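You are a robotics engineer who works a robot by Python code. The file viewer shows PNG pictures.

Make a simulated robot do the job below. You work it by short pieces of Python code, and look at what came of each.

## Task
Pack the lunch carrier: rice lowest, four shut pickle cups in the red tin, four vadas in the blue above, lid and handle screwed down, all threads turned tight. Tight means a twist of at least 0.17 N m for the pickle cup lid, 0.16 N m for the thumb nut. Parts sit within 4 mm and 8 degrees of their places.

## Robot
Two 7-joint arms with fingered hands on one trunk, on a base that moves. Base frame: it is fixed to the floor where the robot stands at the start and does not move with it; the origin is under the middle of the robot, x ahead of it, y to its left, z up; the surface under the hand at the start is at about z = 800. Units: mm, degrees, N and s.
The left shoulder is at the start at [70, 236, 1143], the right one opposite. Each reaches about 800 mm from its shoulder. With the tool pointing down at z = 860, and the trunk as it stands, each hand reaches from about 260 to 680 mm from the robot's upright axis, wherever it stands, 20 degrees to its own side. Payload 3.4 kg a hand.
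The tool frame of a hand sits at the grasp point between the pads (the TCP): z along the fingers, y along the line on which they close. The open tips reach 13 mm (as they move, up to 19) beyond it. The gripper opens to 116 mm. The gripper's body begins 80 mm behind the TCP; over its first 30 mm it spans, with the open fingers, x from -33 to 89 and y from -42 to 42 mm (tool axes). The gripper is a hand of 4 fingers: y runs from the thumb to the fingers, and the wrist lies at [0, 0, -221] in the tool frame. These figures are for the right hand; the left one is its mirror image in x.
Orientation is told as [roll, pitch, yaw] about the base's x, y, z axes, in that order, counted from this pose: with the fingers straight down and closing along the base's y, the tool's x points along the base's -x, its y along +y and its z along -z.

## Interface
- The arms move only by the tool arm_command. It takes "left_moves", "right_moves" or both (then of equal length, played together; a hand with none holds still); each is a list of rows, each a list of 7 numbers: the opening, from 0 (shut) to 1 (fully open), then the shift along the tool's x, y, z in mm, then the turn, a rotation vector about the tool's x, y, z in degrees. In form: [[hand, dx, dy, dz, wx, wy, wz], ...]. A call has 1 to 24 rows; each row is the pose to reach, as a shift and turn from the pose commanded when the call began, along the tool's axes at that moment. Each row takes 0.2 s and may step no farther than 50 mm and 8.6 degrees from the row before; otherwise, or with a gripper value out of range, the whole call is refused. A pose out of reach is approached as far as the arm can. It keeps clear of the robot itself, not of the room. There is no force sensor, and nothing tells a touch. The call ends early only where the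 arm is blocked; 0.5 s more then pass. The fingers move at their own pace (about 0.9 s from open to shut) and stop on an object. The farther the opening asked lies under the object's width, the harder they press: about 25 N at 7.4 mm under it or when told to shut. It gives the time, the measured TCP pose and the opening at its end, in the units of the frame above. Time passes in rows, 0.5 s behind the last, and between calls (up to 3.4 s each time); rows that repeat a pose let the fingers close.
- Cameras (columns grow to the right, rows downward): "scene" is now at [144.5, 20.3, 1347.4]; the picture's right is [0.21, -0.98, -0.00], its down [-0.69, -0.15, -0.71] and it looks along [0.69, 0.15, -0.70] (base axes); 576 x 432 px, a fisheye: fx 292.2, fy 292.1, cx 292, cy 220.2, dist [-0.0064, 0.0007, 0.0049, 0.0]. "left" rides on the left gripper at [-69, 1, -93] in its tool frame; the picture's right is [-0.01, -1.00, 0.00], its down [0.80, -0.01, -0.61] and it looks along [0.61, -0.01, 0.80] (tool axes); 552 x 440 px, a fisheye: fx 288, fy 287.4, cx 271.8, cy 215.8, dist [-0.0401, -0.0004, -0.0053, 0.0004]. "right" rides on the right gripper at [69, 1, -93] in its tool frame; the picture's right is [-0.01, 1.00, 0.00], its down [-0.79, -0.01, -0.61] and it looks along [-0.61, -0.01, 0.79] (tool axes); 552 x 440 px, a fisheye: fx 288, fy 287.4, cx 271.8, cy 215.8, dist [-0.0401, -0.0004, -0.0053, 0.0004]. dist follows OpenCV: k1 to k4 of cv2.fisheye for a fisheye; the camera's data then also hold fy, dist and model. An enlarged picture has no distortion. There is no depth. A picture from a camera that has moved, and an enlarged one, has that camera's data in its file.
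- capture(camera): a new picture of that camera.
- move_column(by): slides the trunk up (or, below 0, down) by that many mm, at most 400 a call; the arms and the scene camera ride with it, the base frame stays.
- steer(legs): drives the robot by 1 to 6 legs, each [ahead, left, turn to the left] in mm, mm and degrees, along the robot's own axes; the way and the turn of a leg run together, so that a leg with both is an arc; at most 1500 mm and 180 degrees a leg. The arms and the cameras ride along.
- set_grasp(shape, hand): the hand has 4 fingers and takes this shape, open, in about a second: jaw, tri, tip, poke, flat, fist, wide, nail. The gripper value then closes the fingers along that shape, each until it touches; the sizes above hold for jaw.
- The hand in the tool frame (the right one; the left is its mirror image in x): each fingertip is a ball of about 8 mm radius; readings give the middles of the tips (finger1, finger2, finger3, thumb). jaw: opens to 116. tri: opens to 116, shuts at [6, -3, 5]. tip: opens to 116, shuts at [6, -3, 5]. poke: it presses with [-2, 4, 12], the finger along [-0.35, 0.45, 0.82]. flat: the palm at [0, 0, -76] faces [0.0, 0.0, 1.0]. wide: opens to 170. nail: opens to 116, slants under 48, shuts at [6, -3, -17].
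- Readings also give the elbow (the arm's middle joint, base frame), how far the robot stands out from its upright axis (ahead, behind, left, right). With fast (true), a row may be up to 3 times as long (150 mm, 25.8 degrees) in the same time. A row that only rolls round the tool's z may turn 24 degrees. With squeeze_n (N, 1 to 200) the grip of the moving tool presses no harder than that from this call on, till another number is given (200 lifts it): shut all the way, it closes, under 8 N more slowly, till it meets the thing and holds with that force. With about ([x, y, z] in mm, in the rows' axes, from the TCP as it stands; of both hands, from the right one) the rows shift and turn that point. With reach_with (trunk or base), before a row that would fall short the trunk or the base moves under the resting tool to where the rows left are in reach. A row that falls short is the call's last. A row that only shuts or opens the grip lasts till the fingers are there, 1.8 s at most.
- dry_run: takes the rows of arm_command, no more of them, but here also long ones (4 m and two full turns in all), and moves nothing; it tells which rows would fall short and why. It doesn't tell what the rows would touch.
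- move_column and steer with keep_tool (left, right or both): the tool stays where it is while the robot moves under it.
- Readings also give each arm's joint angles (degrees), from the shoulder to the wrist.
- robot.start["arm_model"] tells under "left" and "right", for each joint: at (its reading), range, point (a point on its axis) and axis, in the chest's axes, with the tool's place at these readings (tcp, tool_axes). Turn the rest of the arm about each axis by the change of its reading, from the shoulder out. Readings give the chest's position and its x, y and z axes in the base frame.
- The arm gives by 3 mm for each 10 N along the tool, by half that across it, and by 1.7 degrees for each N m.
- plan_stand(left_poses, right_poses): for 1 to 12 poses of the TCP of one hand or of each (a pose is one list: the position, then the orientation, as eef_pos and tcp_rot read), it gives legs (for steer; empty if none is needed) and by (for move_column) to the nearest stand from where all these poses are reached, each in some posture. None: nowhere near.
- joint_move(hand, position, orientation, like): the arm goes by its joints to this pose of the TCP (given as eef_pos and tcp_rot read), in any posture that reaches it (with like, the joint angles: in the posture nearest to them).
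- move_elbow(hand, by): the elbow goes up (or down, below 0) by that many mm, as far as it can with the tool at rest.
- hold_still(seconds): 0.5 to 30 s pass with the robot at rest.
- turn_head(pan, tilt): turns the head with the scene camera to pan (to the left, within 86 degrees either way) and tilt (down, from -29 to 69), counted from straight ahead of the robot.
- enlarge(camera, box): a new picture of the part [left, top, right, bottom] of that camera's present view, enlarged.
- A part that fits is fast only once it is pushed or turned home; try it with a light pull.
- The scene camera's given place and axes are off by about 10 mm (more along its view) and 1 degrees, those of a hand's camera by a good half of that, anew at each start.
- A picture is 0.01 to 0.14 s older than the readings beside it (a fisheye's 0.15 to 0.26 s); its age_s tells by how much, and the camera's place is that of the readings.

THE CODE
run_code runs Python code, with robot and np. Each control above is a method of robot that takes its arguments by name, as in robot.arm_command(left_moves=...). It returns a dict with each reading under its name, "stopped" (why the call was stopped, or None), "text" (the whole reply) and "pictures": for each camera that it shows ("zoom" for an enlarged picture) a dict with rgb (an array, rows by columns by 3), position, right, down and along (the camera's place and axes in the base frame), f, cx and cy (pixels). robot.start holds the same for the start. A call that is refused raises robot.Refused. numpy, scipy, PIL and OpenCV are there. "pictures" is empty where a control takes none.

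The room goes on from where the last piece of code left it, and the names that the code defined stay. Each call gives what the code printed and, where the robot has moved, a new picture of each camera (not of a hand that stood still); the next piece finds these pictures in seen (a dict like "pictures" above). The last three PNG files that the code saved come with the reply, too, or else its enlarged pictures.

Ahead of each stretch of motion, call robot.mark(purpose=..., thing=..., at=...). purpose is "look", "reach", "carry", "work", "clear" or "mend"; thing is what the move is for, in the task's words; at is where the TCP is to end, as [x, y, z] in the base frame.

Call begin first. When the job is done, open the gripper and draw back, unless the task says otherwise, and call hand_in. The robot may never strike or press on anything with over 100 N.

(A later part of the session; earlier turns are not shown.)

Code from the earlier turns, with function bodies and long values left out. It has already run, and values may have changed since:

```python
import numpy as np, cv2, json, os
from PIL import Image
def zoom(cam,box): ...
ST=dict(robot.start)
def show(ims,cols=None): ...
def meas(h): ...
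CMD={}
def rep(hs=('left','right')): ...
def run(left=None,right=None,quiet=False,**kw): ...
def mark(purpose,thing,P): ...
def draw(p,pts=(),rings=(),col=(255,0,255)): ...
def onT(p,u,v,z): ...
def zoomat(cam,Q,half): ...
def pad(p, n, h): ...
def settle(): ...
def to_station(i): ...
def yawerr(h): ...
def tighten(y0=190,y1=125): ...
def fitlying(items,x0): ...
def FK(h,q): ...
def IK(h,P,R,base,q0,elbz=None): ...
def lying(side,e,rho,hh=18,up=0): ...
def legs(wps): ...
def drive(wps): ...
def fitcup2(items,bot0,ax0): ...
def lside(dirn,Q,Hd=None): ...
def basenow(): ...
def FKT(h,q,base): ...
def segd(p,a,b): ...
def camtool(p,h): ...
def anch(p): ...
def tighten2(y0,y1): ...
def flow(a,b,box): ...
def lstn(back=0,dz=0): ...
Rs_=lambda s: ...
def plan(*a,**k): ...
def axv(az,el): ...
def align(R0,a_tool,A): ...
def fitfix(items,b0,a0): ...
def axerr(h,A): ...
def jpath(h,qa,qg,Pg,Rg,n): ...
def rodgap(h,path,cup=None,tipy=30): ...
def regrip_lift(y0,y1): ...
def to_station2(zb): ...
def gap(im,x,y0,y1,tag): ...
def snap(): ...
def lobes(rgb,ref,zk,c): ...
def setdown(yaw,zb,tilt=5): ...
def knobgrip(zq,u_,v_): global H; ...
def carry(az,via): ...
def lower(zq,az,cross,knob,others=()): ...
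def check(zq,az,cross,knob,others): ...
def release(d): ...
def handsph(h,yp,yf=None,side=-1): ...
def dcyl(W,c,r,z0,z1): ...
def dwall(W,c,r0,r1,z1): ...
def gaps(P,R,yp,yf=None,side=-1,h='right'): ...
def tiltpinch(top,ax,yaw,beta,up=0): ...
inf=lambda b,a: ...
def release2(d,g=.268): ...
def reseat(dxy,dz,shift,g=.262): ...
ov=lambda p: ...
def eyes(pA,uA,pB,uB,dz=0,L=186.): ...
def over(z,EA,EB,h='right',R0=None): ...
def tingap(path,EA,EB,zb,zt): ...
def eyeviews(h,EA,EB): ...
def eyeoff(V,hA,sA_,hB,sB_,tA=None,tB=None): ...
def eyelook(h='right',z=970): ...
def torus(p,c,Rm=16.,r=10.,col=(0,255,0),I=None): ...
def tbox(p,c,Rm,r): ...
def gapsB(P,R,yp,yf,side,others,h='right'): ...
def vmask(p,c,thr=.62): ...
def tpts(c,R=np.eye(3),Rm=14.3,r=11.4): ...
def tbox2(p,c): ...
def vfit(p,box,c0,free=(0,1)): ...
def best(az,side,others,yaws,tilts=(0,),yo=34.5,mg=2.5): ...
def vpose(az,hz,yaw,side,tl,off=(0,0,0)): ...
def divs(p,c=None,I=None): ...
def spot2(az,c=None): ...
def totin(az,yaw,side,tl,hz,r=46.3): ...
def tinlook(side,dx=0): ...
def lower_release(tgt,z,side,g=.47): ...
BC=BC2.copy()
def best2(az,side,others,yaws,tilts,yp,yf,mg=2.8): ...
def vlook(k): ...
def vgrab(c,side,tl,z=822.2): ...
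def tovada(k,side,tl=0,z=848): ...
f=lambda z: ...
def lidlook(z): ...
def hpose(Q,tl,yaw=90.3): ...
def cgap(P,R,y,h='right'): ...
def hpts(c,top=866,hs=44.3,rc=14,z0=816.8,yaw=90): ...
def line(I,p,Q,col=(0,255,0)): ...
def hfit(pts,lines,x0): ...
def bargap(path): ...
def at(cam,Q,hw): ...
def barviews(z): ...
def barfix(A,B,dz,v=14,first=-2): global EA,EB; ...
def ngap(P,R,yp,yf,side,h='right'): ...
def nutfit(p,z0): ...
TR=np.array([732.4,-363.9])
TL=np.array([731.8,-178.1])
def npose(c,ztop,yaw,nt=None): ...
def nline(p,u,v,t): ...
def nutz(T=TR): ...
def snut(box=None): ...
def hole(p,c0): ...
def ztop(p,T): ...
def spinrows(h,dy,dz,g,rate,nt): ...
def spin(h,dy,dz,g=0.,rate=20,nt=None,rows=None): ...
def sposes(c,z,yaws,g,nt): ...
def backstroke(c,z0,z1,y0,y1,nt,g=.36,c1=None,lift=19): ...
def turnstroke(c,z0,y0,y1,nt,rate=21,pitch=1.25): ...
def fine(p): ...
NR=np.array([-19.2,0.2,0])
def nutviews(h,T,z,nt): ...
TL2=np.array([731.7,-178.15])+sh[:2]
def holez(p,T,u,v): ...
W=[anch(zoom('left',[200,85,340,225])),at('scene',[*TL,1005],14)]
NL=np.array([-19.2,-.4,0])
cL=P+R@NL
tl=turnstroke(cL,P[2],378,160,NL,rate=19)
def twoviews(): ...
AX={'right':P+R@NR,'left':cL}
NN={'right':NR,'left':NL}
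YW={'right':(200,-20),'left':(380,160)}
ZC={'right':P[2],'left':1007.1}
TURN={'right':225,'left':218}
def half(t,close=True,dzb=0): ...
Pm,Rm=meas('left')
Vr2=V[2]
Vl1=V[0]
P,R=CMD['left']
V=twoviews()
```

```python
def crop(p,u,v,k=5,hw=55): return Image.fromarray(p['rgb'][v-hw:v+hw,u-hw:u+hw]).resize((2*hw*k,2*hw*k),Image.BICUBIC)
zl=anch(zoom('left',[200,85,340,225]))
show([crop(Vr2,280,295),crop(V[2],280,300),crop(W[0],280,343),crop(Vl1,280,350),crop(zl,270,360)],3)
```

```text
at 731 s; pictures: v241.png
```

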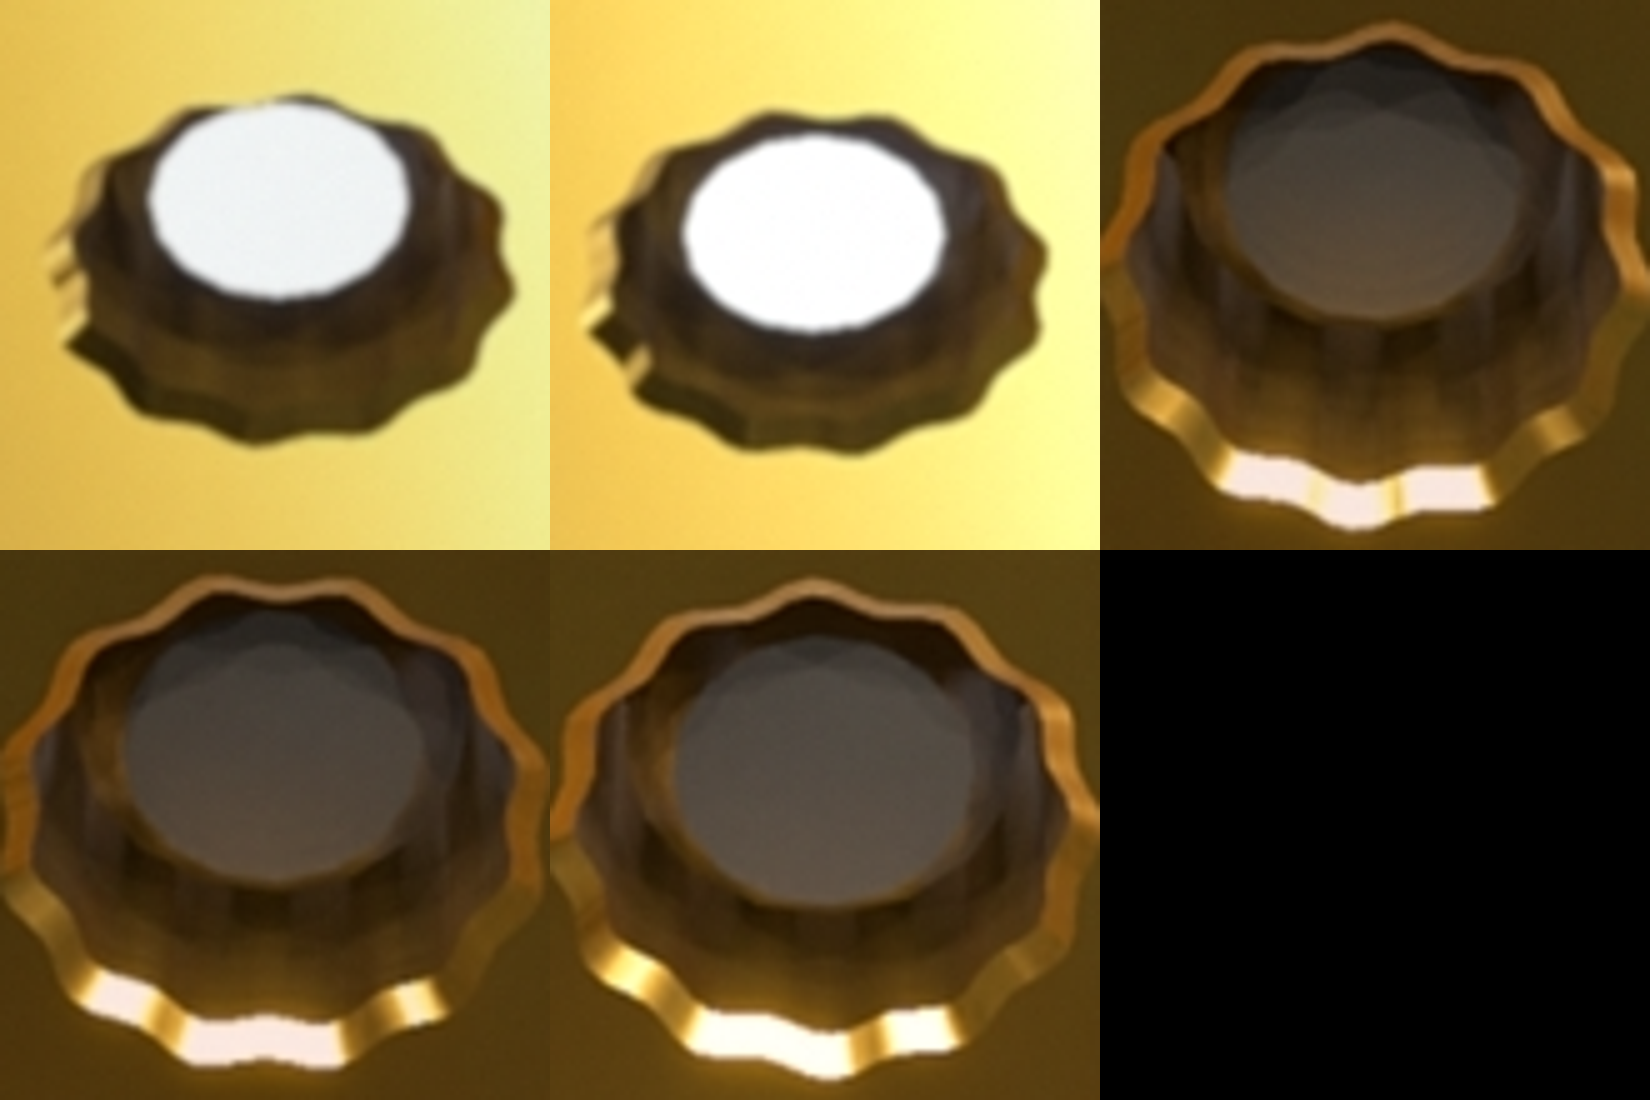

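```python
ZC['right']+=.6;ZC['left']+=.5
def cyc(seq):
    for t in seq:
        half(t)
        if abs(yawerr(t))>.55: print('resistance',t);return False
    return True
cyc(['left','right','left'])
V=twoviews();show([p['rgb'] for p in V],2)
```

```text
left turned 658 lag 0.10 err [-0.2  1.4 -1.2] tips [[-18.5, 18.6, 3.7], [-19.6, -19.1, 3.8]] j7 -57.7
right turned 665 lag -0.30 err [2.9 0.9 1.3] tips [[-19.2, 19.3, 3.6], [-19.4, -18.3, 4.1]] j7 -61.6
right turned 885 lag 0.20 err [ 1.6 -0.7  2.2] tips [[-18.9, 18.5, 4.3], [-19.4, -18.3, 4.1]] j7 164.7
left turned 658 lag 0.10 err [-0.1  0.5  0.2] tips [[-19.6, 21.0, 4.9], [-19.2, -22.8, 3.9]] j7 165.1
left turned 878 lag 0.30 err [ 0.3  1.7 -0.9] tips [[-18.7, 18.0, 3.5], [-18.7, -18.8, 3.3]] j7 -57.5
right turned 885 lag -0.30 err [2.  0.1 0.6] tips [[-18.7, 18.9, 3.9], [-19.6, -19.0, 4.5]] j7 -61.6
at 753 s; pictures: scene, right, left, v242.png
```

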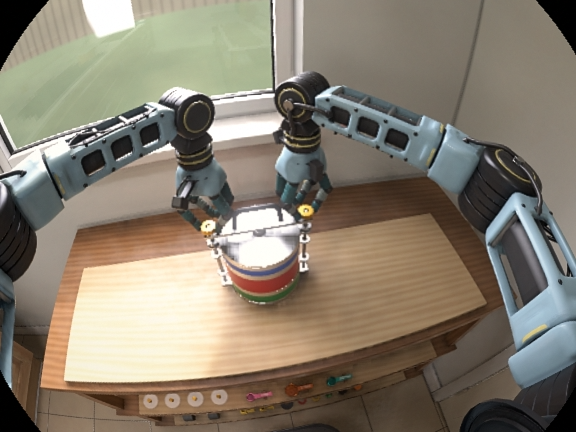

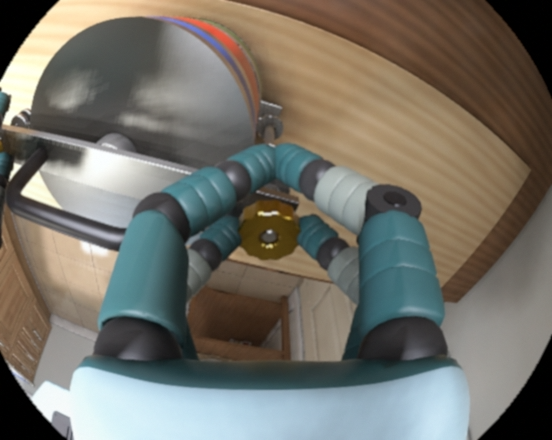

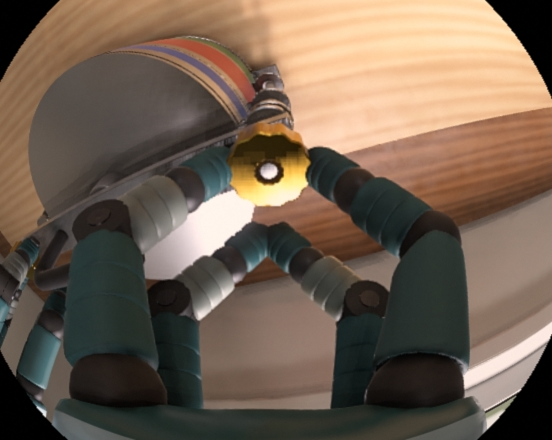

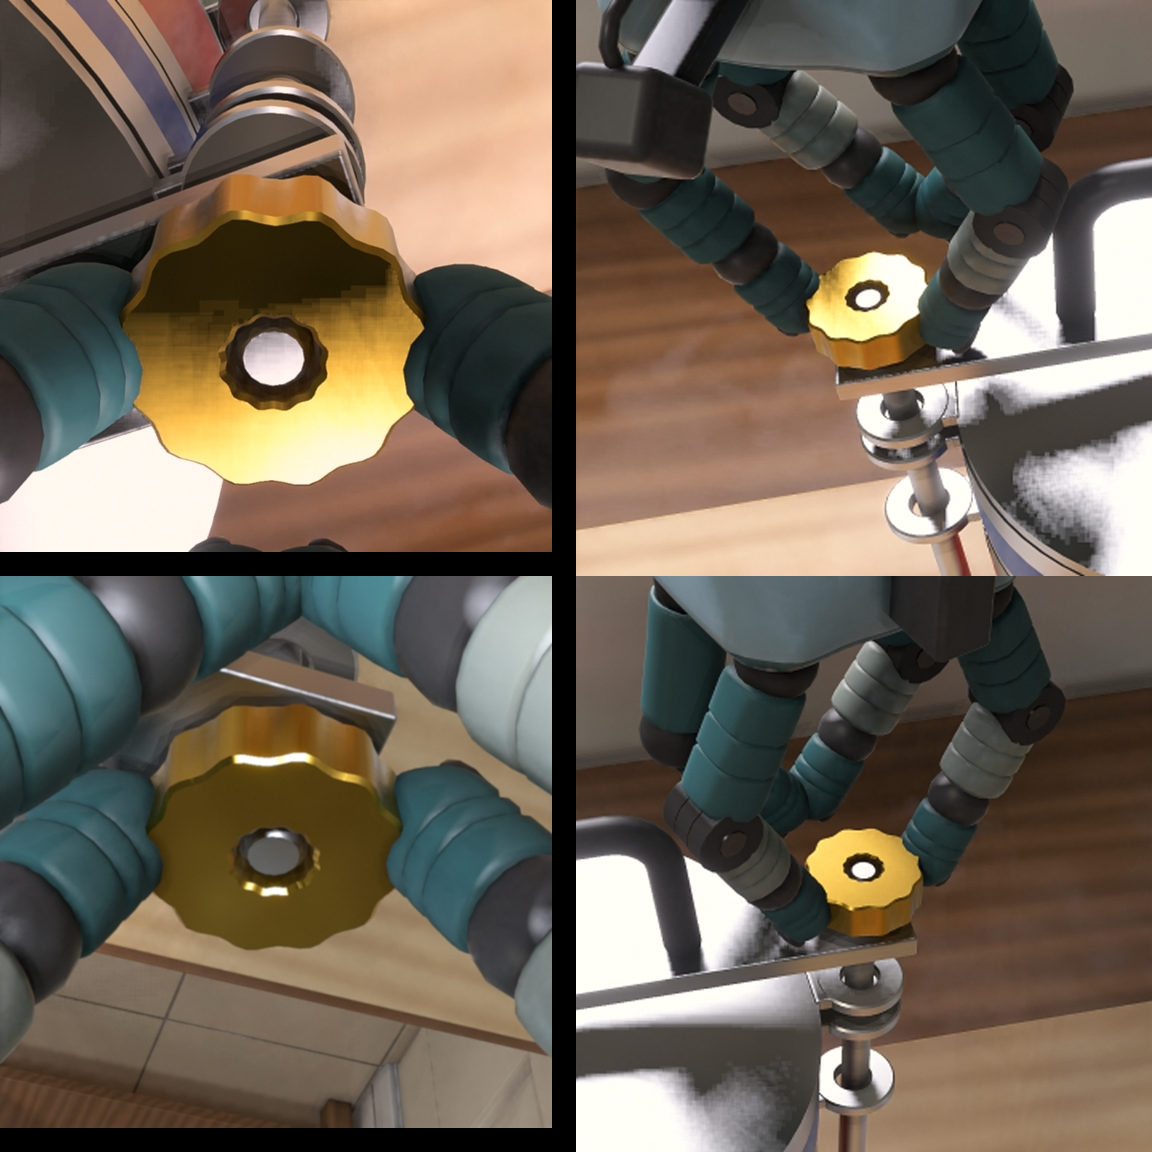

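```python
def hz(h): return anch(zoom(h,[200,85,340,225] if h=='left' else [205,170,335,300]))
r0=V[2]
half('right');r1=hz('right')
ok=abs(yawerr('right'))<.5
show([r0['rgb'],r1['rgb']])
```

```text
right turned 1105 lag -0.20 err [ 2.  -0.4  0.4] tips [[-18.7, 18.9, 3.9], [-19.6, -19.0, 4.5]] j7 165.1
left turned 878 lag 0.10 err [ 0.2  1.7 -0.6] tips [[-19.2, 22.0, 5.0], [-18.4, -23.4, 5.5]] j7 164.8
at 759 s; pictures: scene, right, left, v243.png
```

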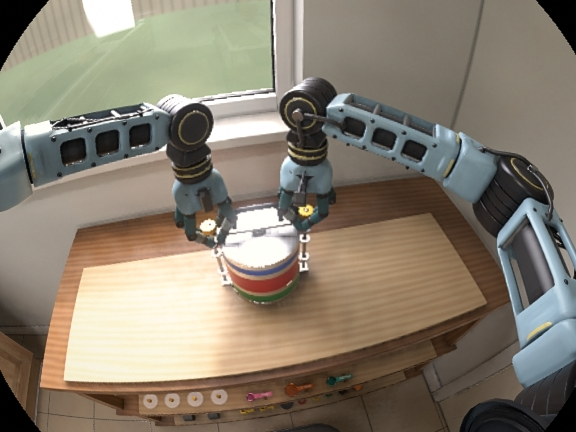

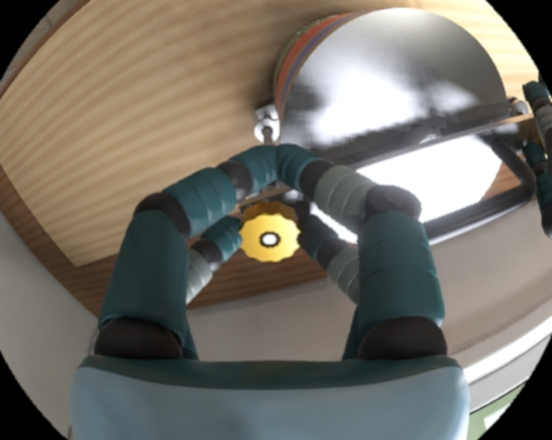

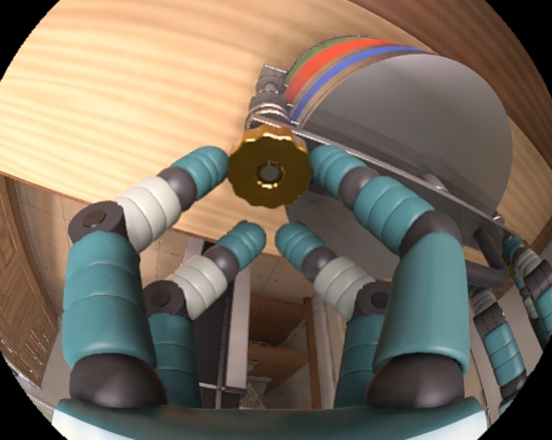

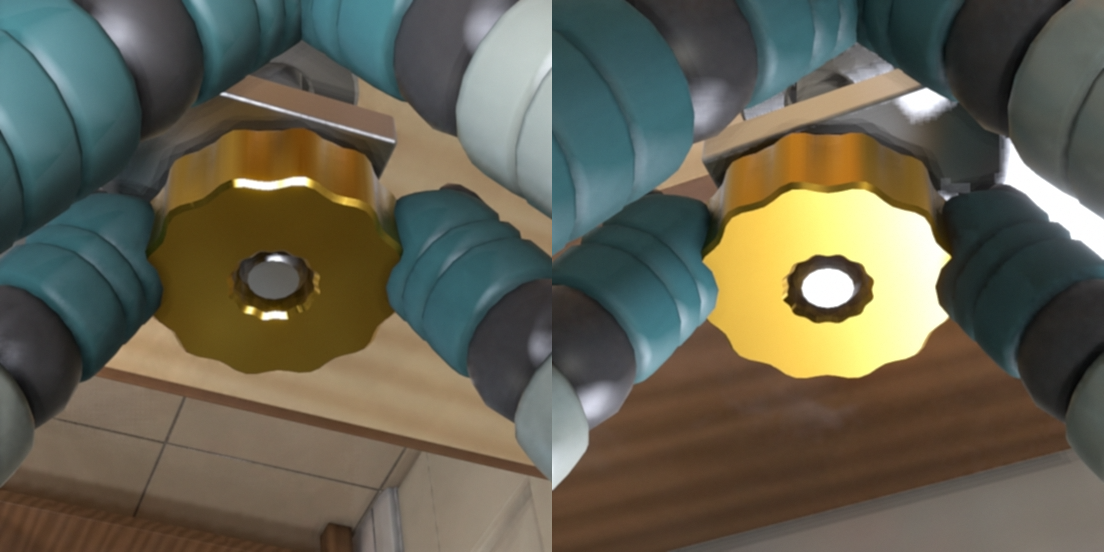

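```python
l0=hz('left');sl=at('scene',[*TL,1005],14);Pm,Rm=meas('left')
show([draw(l0,pts=[Pm+Rm@[-19.2,-.4,1.3]],rings=[(Pm+Rm@[-19.2,-.4,1.3],15)]),draw(sl,pts=[[*TL2,1004.9]])]);print(ZC,CMD['left'][0],Pm)
```

```text
{'right': np.float64(1003.3444444444443), 'left': 1005.3083333333333} [ 712.30410327 -184.02776227 1005.30833333] [ 712.46433056 -182.32703498 1004.7       ]
at 759 s; pictures: v244.png
```

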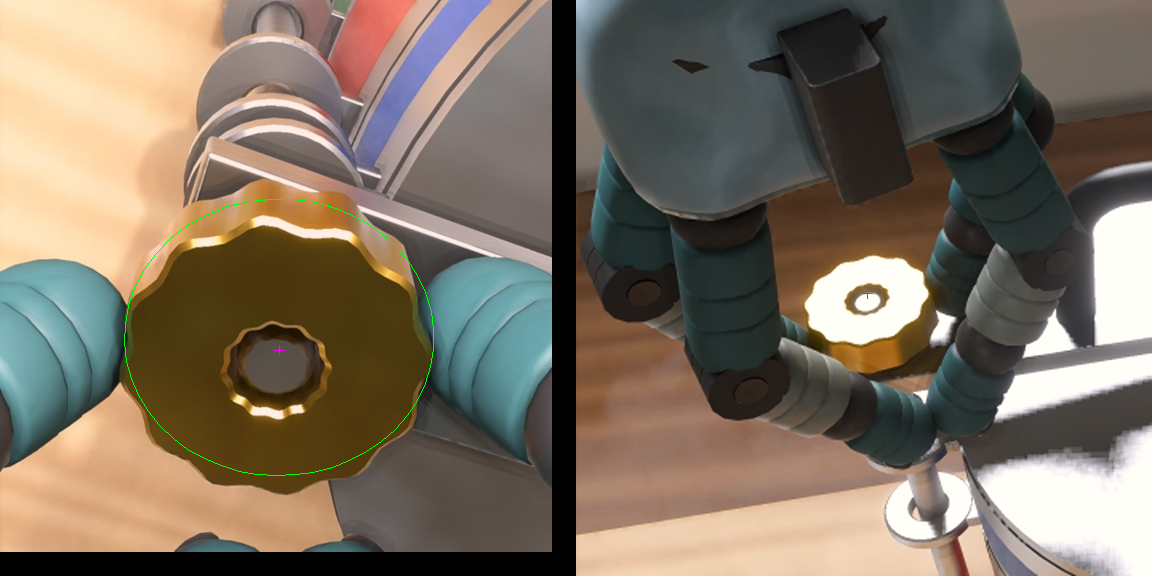

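```python
AX['left']=AX['left']+[-1.1,.3,0];ZC['right']+=.3
half('left');l1=hz('left');r2=hz('right')
show([l0['rgb'],l1['rgb'],r2['rgb']])
```

```text
left turned 1098 lag 0.30 err [-0.4  1.6 -0.6] tips [[-19.3, 19.5, 3.7], [-17.8, -19.2, 3.5]] j7 -57.6
right turned 1105 lag -0.10 err [ 2.  -2.   2.4] tips [[-19.3, 19.5, 4.4], [-19.3, -19.7, 3.4]] j7 -61.7
at 769 s; pictures: scene, right, left, v245.png
```

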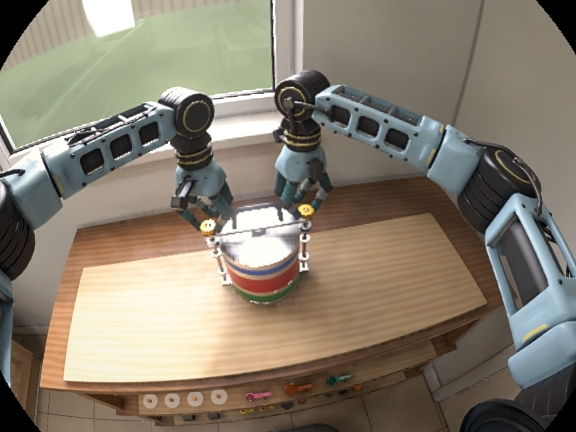

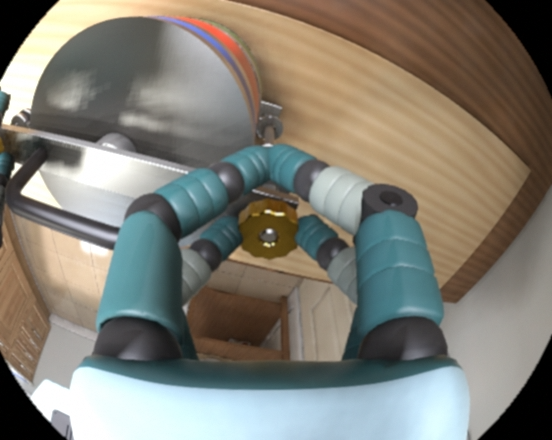

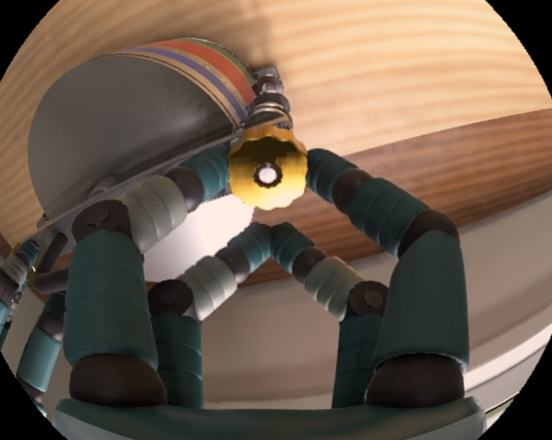

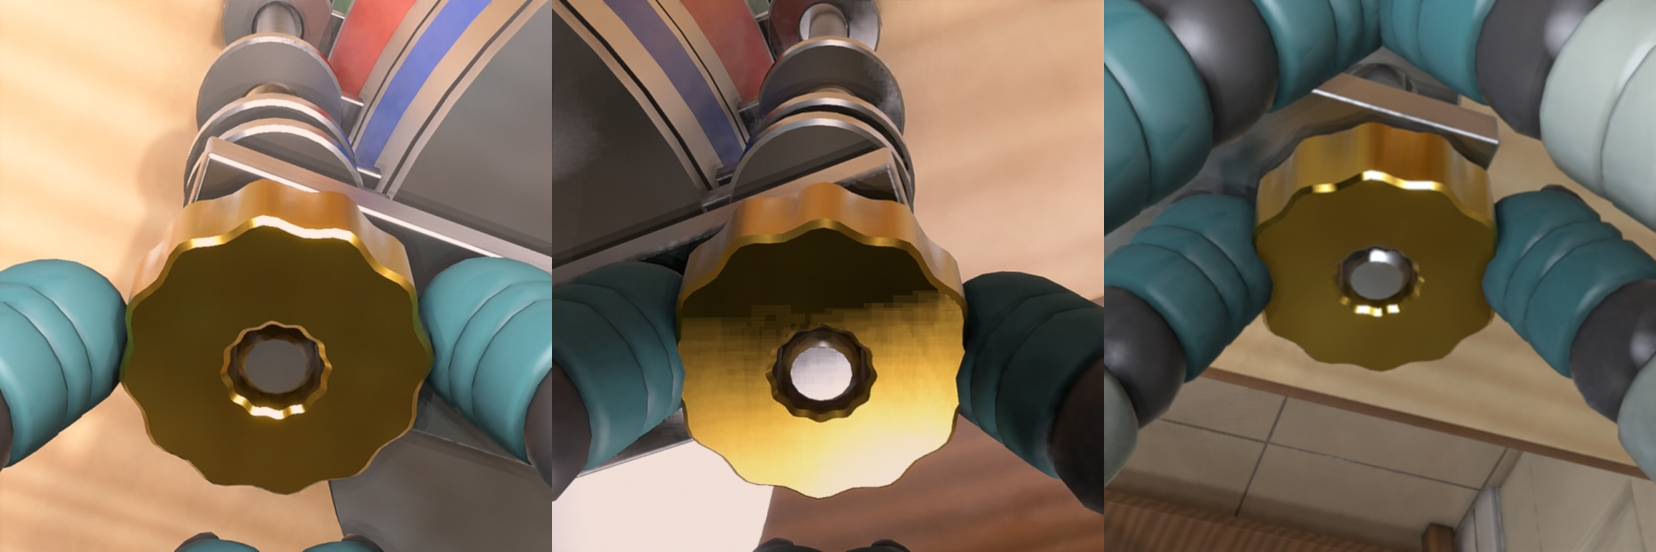

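```python
r0=r2;ZC['left']+=.3;AX['left']=AX['left']+[-.3,.2,0]
half('right');r1=hz('right');l0=hz('left')
show([r0['rgb'],r1['rgb'],l0['rgb']])
```

```text
right turned 1325 lag -0.20 err [ 2.7 -1.3  0.9] tips [[-19.3, 19.5, 4.4], [-19.3, -19.7, 3.4]] j7 165.0
left turned 1098 lag 0.10 err [-1.   2.4 -0.8] tips [[-19.7, 19.4, 5.4], [-19.1, -25.2, 4.0]] j7 165.2
at 776 s; pictures: scene, right, left, v246.png
```

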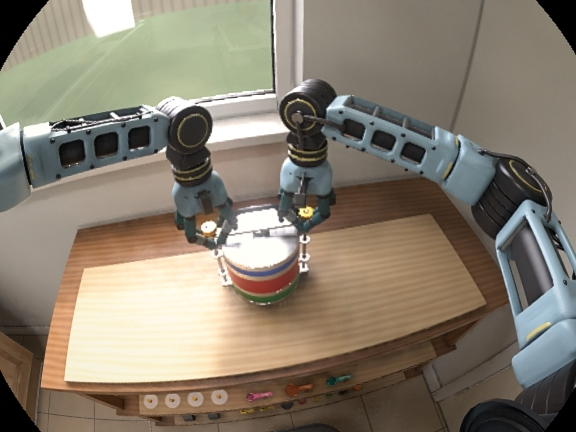

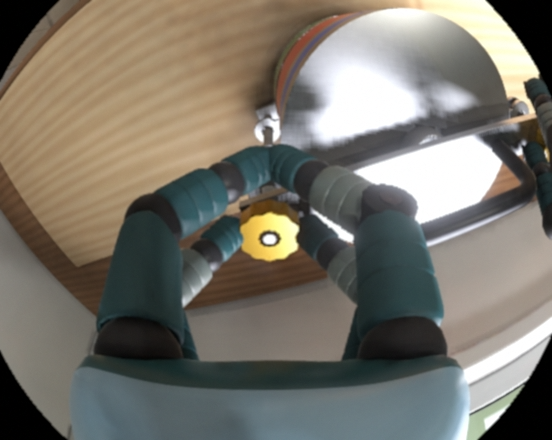

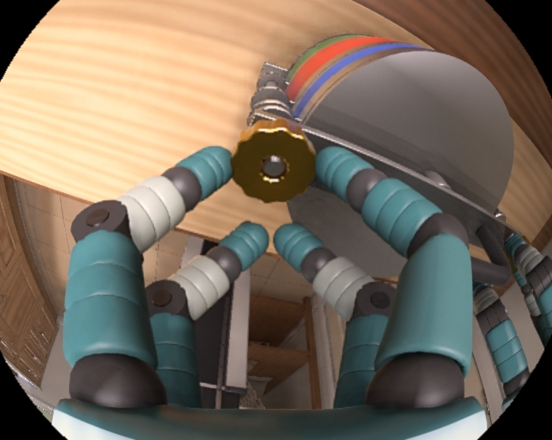

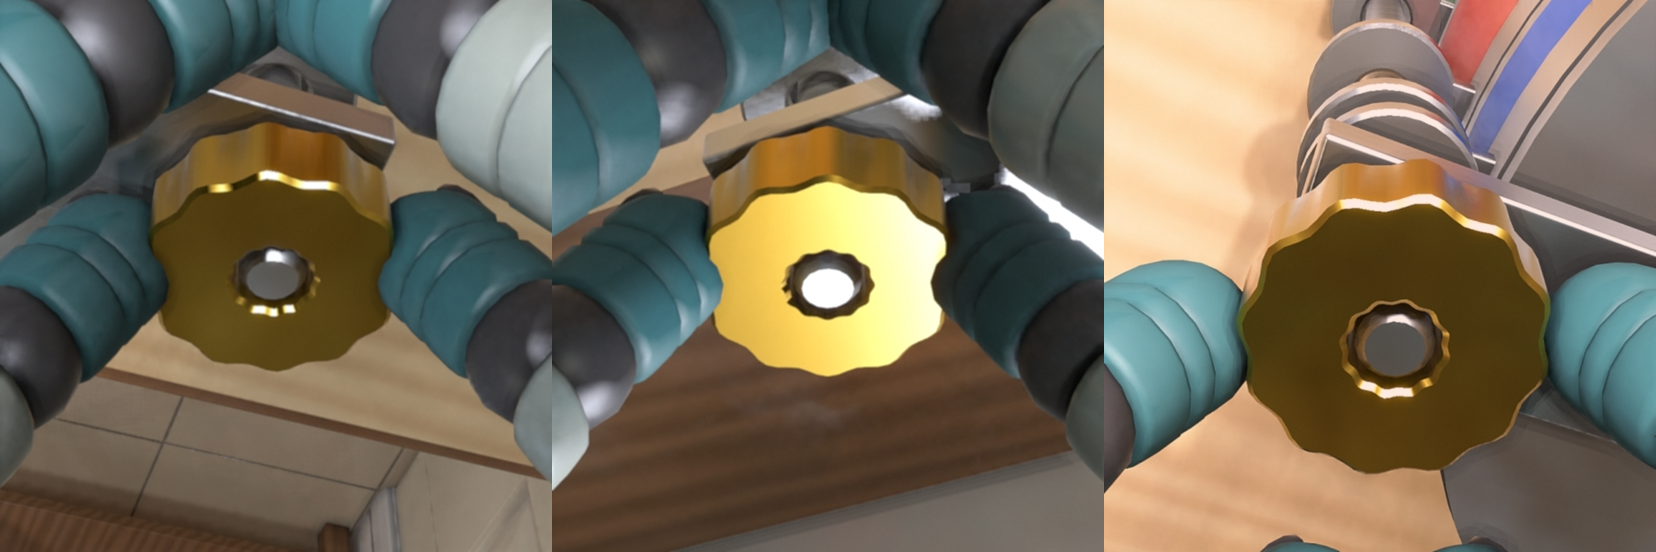

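```python
AX['left']=AX['left']+[.3,-.7,0]
half('left');l1=hz('left');r0=hz('right')
show([l0['rgb'],l1['rgb'],r0['rgb']])
```

```text
left turned 1318 lag 0.30 err [ 0.2 -0.6 -0.8] tips [[-18.6, 16.8, 4.5], [-19.4, -20.3, 2.5]] j7 -57.5
right turned 1325 lag -0.20 err [ 1.8 -2.1  0.9] tips [[-19.1, 18.2, 4.0], [-19.1, -20.1, 3.6]] j7 -61.6
at 785 s; pictures: scene, right, left, v247.png
```

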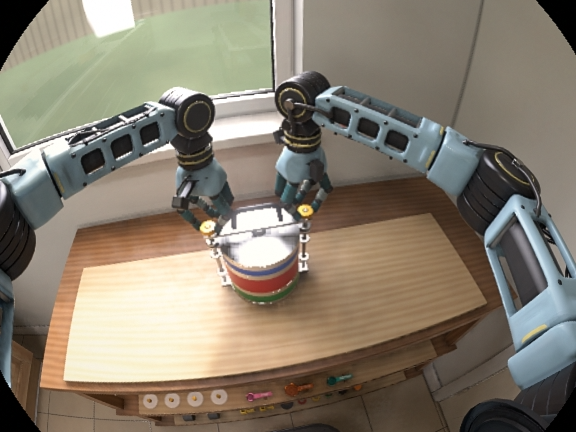

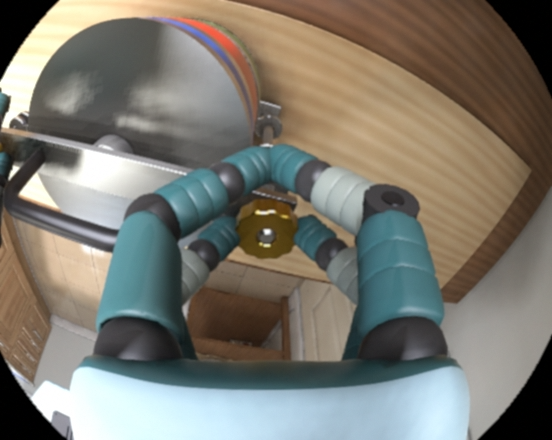

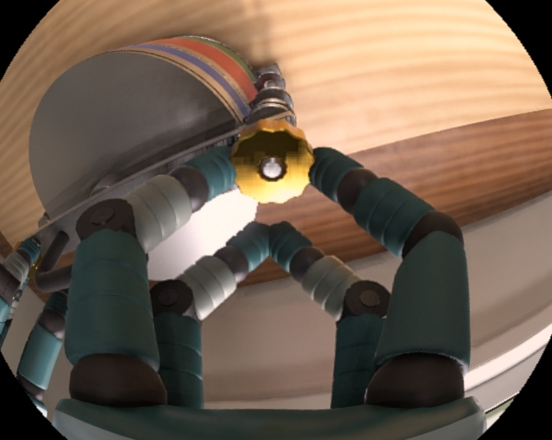

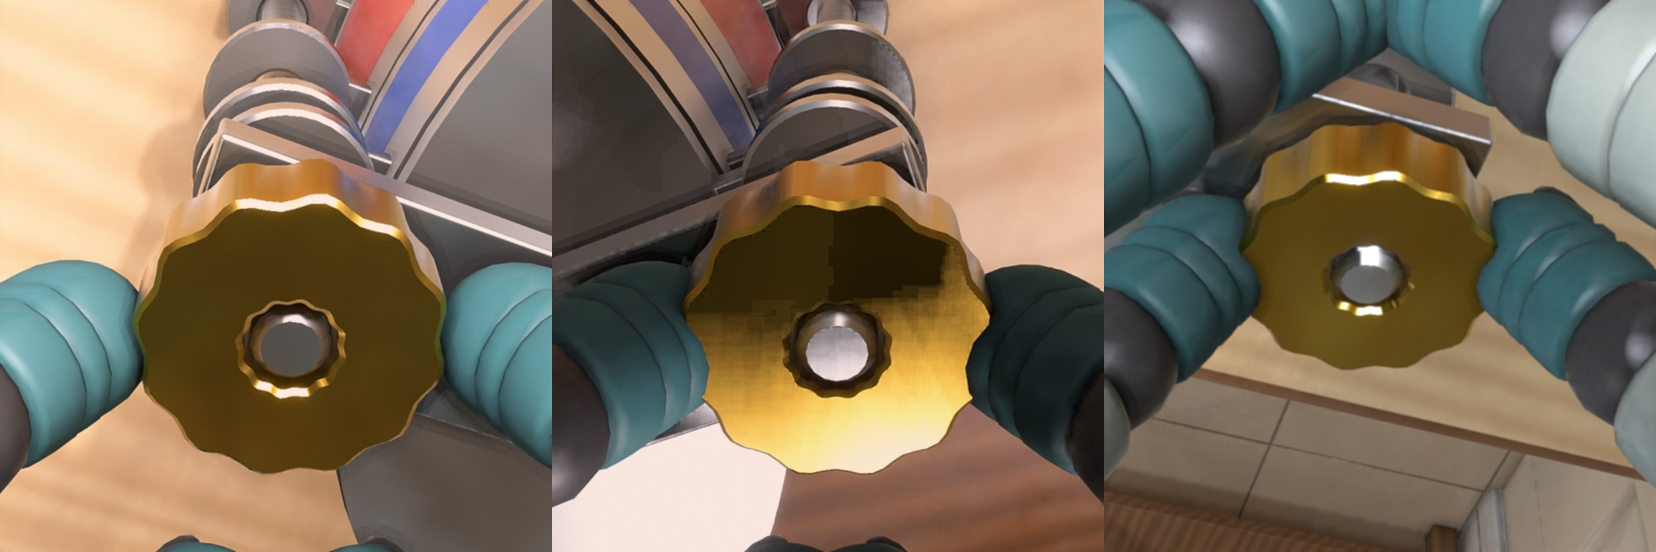

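```python
YC={'right':200,'left':160}
def turn(h,dy,rate=12):
    y0=YC[h];pt=turnstroke(AX[h],CMD[h][0][2],y0,y0-dy,NN[h],rate=rate);j0=ST[h+'_joint angles'][6]
    mark('work','thumb nut',pt[-1][0]);run(**{h:pt},fast=rate>8.5,quiet=True);YC[h]=y0-dy;TURN[h]+=dy;ZC[h]-=1.25*dy/360
    print(h,'yaw',YC[h],'turned',TURN[h],'lag %.2f'%yawerr(h),'err',(meas(h)[0]-CMD[h][0]).round(1),'tips',ST[h+'_fingertips'],'j7',j0,ST[h+'_joint angles'][6])
turn('right',135);r1=hz('right');sr=at('scene',[*TR,1000],14)
show([r0['rgb'],r1['rgb'],sr['rgb']])
```

```text
right yaw 65 turned 1460 lag 0.10 err [ 1.3 -4.4  1.3] tips [[19.2, 5.4, 3.3], [-19.8, 18.9, 4.0], [-18.8, -18.0, 4.4], [18.2, -4.2, 3.2]] j7 -61.6 75.9
at 789 s; pictures: scene, right, v248.png
```

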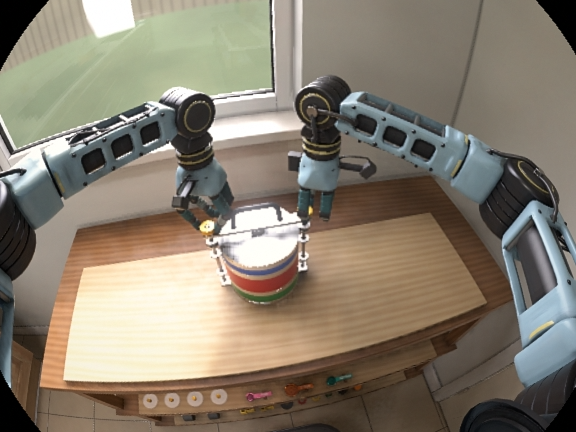

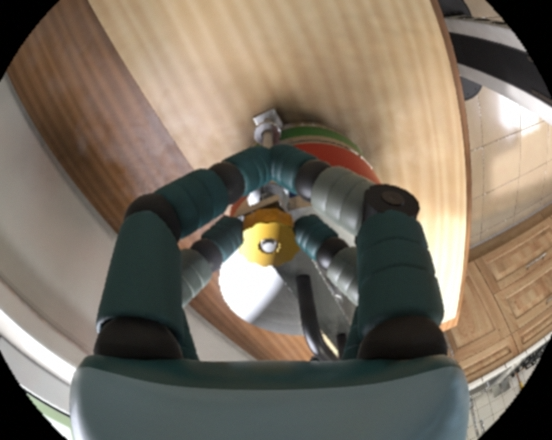

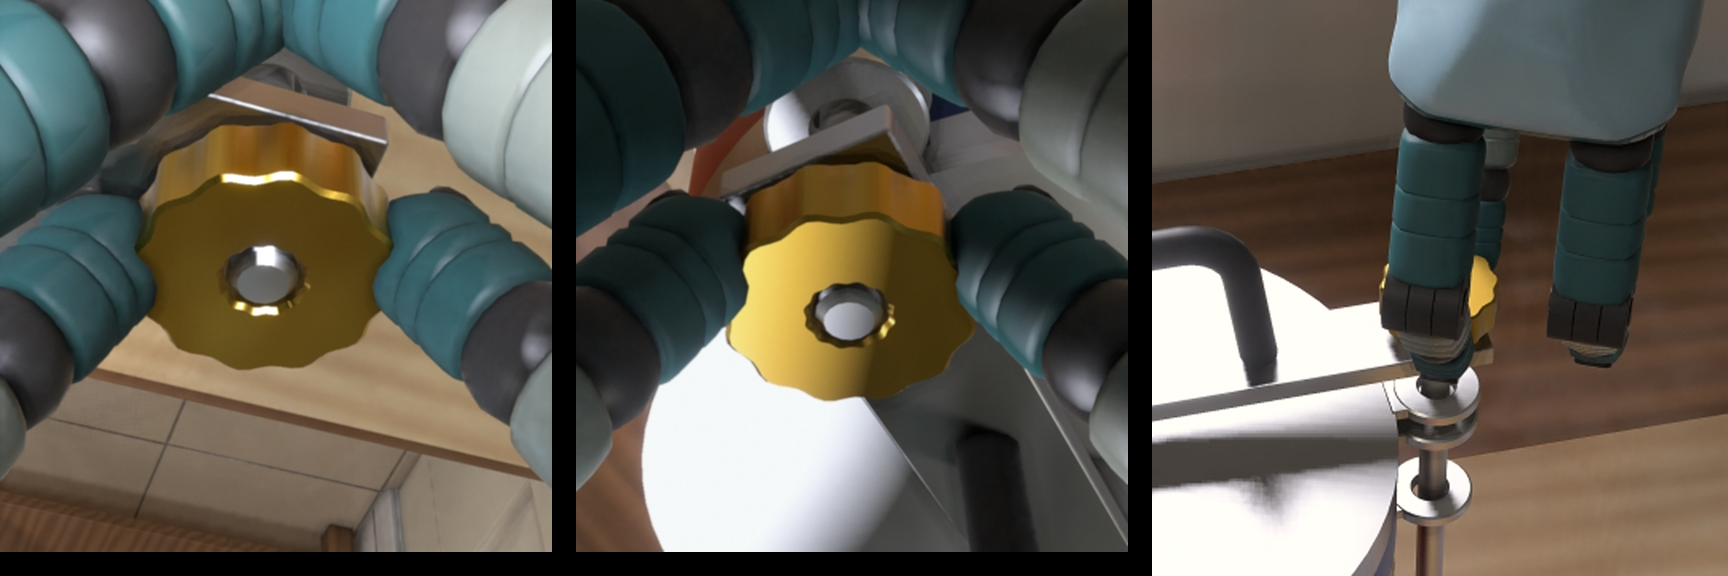

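```python
r1=hz('right');zs=zoomat('scene',[*BC,940],135);l1=hz('left');Pm,Rm=meas('right')
print(onT(r1,273,315,1003),Rm.T@(onT(r1,273,315,1003)-Pm));rep()
show([r1['rgb'],zs['rgb'],l1['rgb']])
```

```text
[ 733.6 -363.7 1003. ] [-22.7736544   -0.20172566   0.69895335]
left at [ 746.6 -186.6 1002.4] [ 2.000e-01 -1.000e-01  1.604e+02] err [-0.7 -1.6 -1.7] [-0.15  0.16  0.4 ] w 16.3 j [102, 14, -102, 67, 104, -86, -58]
right at [ 723.8 -384.3 1003.7] [ 0.3  0.  65.1] err [ 1.3 -4.4  1.3] [0.13 0.27 0.1 ] w 8.6 j [88, 33, -81, 85, -92, 98, 76]
at 791 s; pictures: v249.png
```

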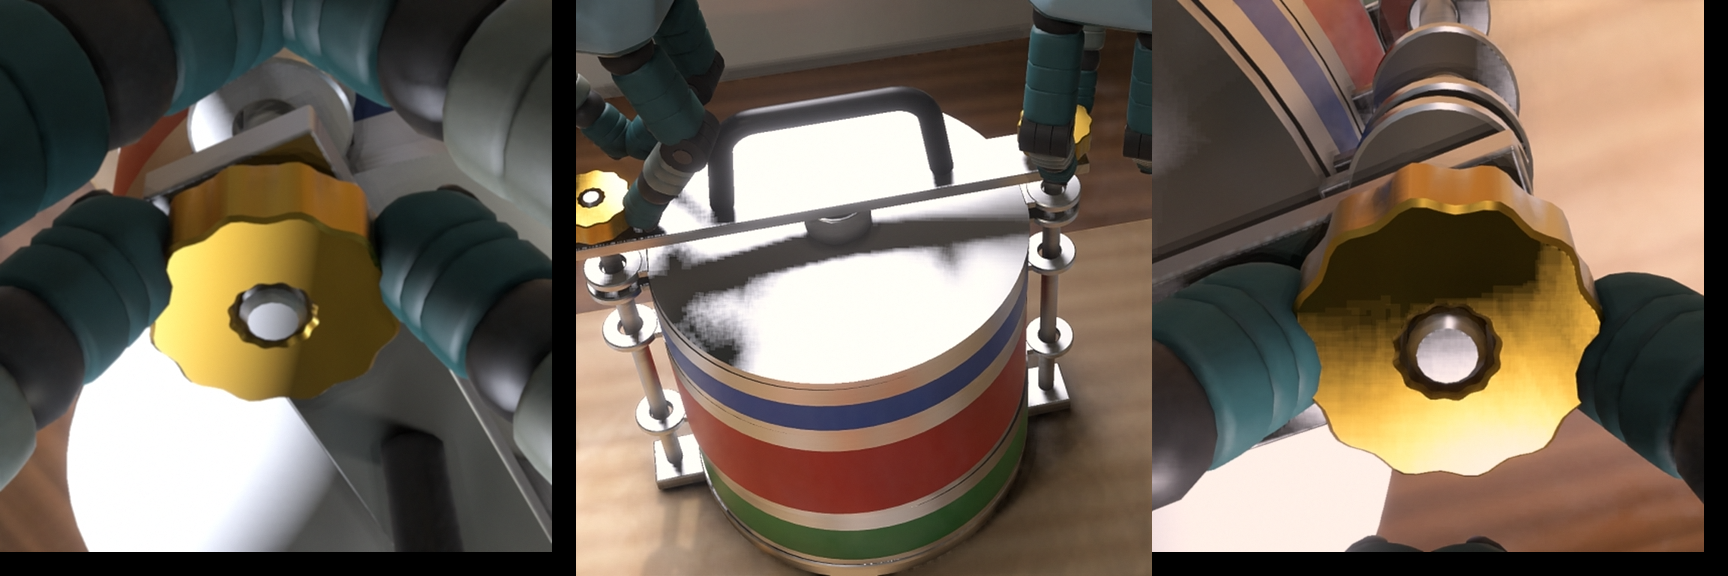

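```python
ZC['left']=CMD['left'][0][2]+.2
pb=backstroke(AX['left'],CMD['left'][0][2],ZC['left'],160,380,NL)
zr=CMD['right'][0][2];ZC['right']=zr-1.2
pr=sposes(AX['right'],[zr]+list(np.linspace(zr,ZC['right'],6)),[65,70,85,100,115,120,120],.36,NR)
print([ngap(p+[2,-1,1.2],r,28,29,-1) for p,r,g in pr])
mark('work','thumb nut',pb[-1][0])
run(left=pb[:1],right=pr[:1],quiet=True);run(left=pb[1:],right=pr[1:],fast=True);YC={'right':120,'left':380}
r0=hz('right');l0=hz('left');sr=at('scene',[*TR,1000],14);sl=at('scene',[*TL,1000],14)
def ideal(h,p):
    Pm,Rm=meas(h);c=Pm+Rm@[-19.2,0,0];return draw(p,pts=[[*c[:2],1003]],rings=[([*c[:2],1003],15)])
show([ideal('right',r0),ideal('left',l0),sr['rgb'],sl['rgb']],2)
```

```text
[(30.4, 9.7), (32.8, 10.4), (39.6, 11.5), (37.9, 11.0), (30.9, 9.1), (28.4, 8.2), (28.4, 8.1)]
left at [ 710.3 -183.1 1002.7] [-0.1  0.3 20.2] err [-0.9  1.1 -1.6] [-0.2   0.25  0.2 ] w 41.9 j [117, 14, -121, 80, 121, -73, 165]
right at [ 743.  -381.3 1002.5] [  0.   -0.5 119.9] err [ 2.8 -2.4  1.3] [ 0.43  0.25 -0.1 ] w 42.4 j [88, 30, -82, 78, -92, 97, 18]
at 796 s; pictures: scene, right, left, v250.png
```

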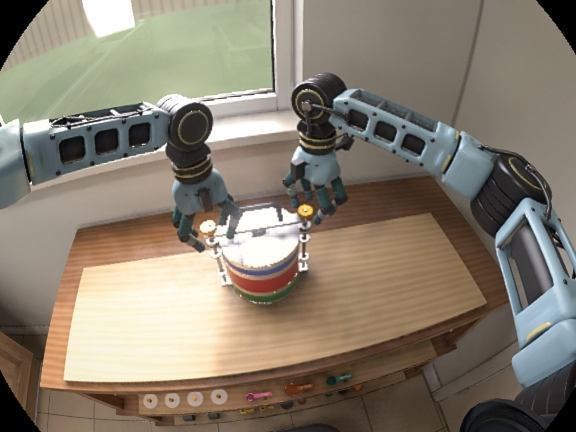

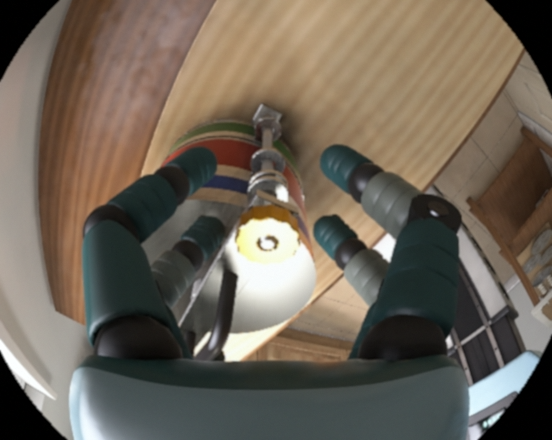

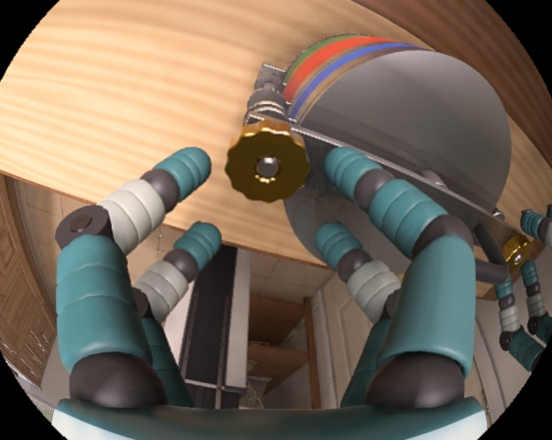

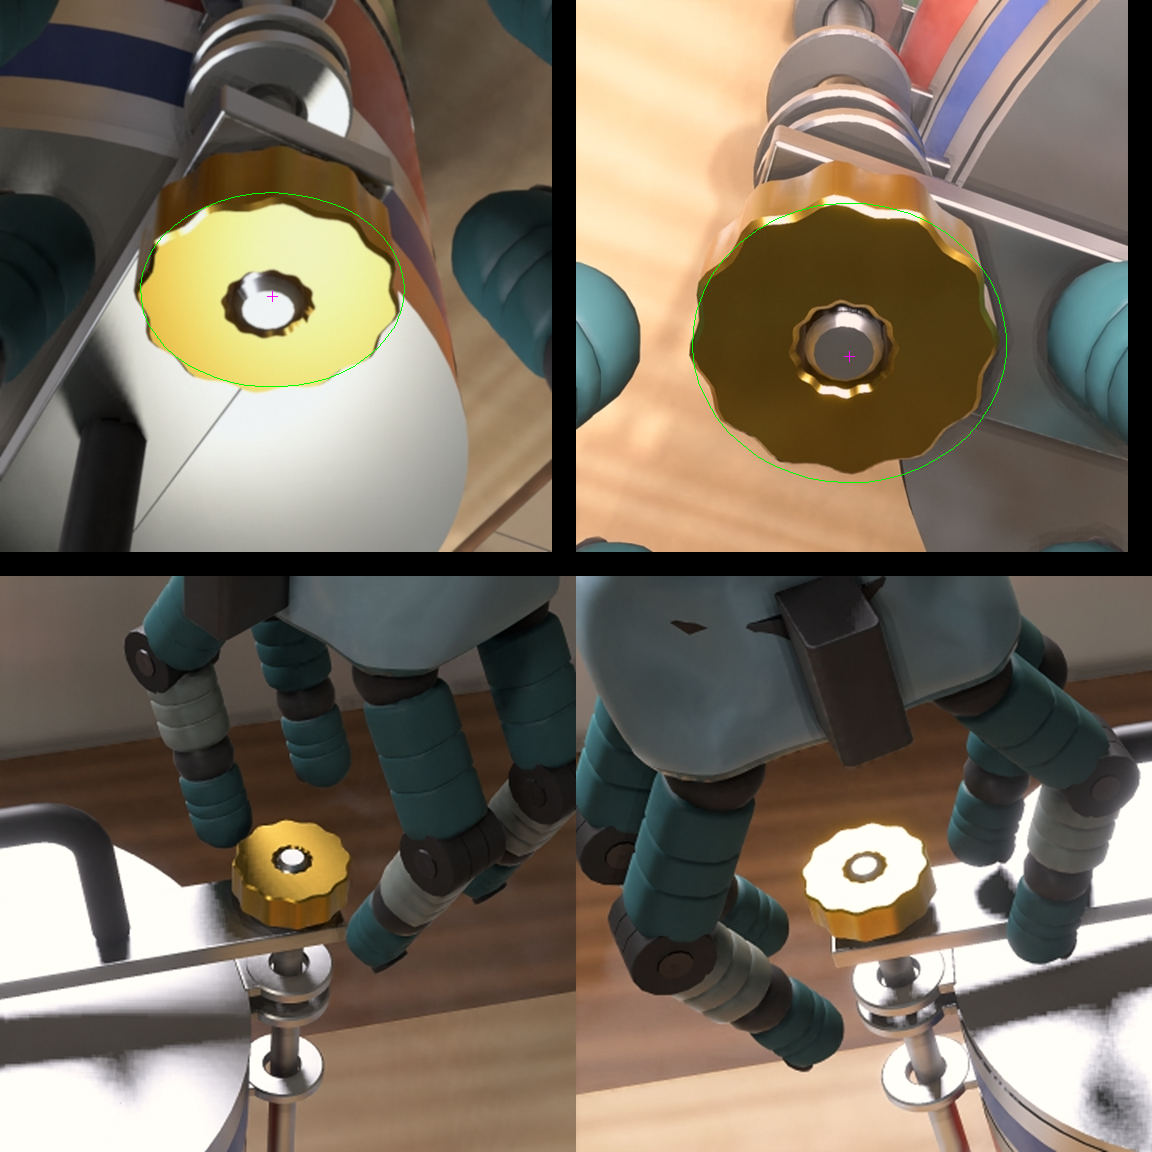

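```python
def centre(h,dx,dy):
    P,R=CMD[h];d=R@[dx,dy,0];AX[h]=AX[h]+d;return [(P+d,R,.33),(P+d,R,0.),(P+d,R,0.),(P+d,R,0.),(P+d,R,0.)]
mark('work','thumb nut',CMD['left'][0])
run(left=centre('left',-.5,.5),right=centre('right',-1.1,-.5));print(ST['left_fingertips'],ST['right_fingertips'])
r0=hz('right');l0=hz('left')
turn('left',100);l1=hz('left')
show([r0['rgb'],l0['rgb'],l1['rgb']])
```

```text
left at [ 709.8 -182.8 1002.5] [-0.1  0.4 20.1] err [-1.7  0.7 -1.8] [-0.23  0.34  0.1 ] w 16.3 j [117, 14, -121, 80, 121, -73, 165]
right at [ 742.6 -380.3 1001.6] [ 1.000e-01 -6.000e-01  1.197e+02] err [ 2.4 -2.6  0.4] [ 0.47  0.39 -0.3 ] w 8.3 j [88, 30, -82, 79, -92, 97, 18]
[[-18.8, 18.9, 4.0], [18.0, 4.9, 4.3], [19.1, -3.7, 4.1], [-19.6, -19.1, 4.0]] [[19.0, 5.7, 3.7], [-18.5, 18.6, 4.4], [-18.8, -19.5, 3.5], [19.4, -4.0, 3.5]]
left yaw 280 turned 1418 lag 0.50 err [-2.8  1.  -0.7] tips [[-18.8, 18.9, 4.0], [18.0, 4.9, 4.3], [19.1, -3.7, 4.1], [-19.6, -19.1, 4.0]] j7 164.6 64.2
at 804 s; pictures: scene, right, left, v251.png
```

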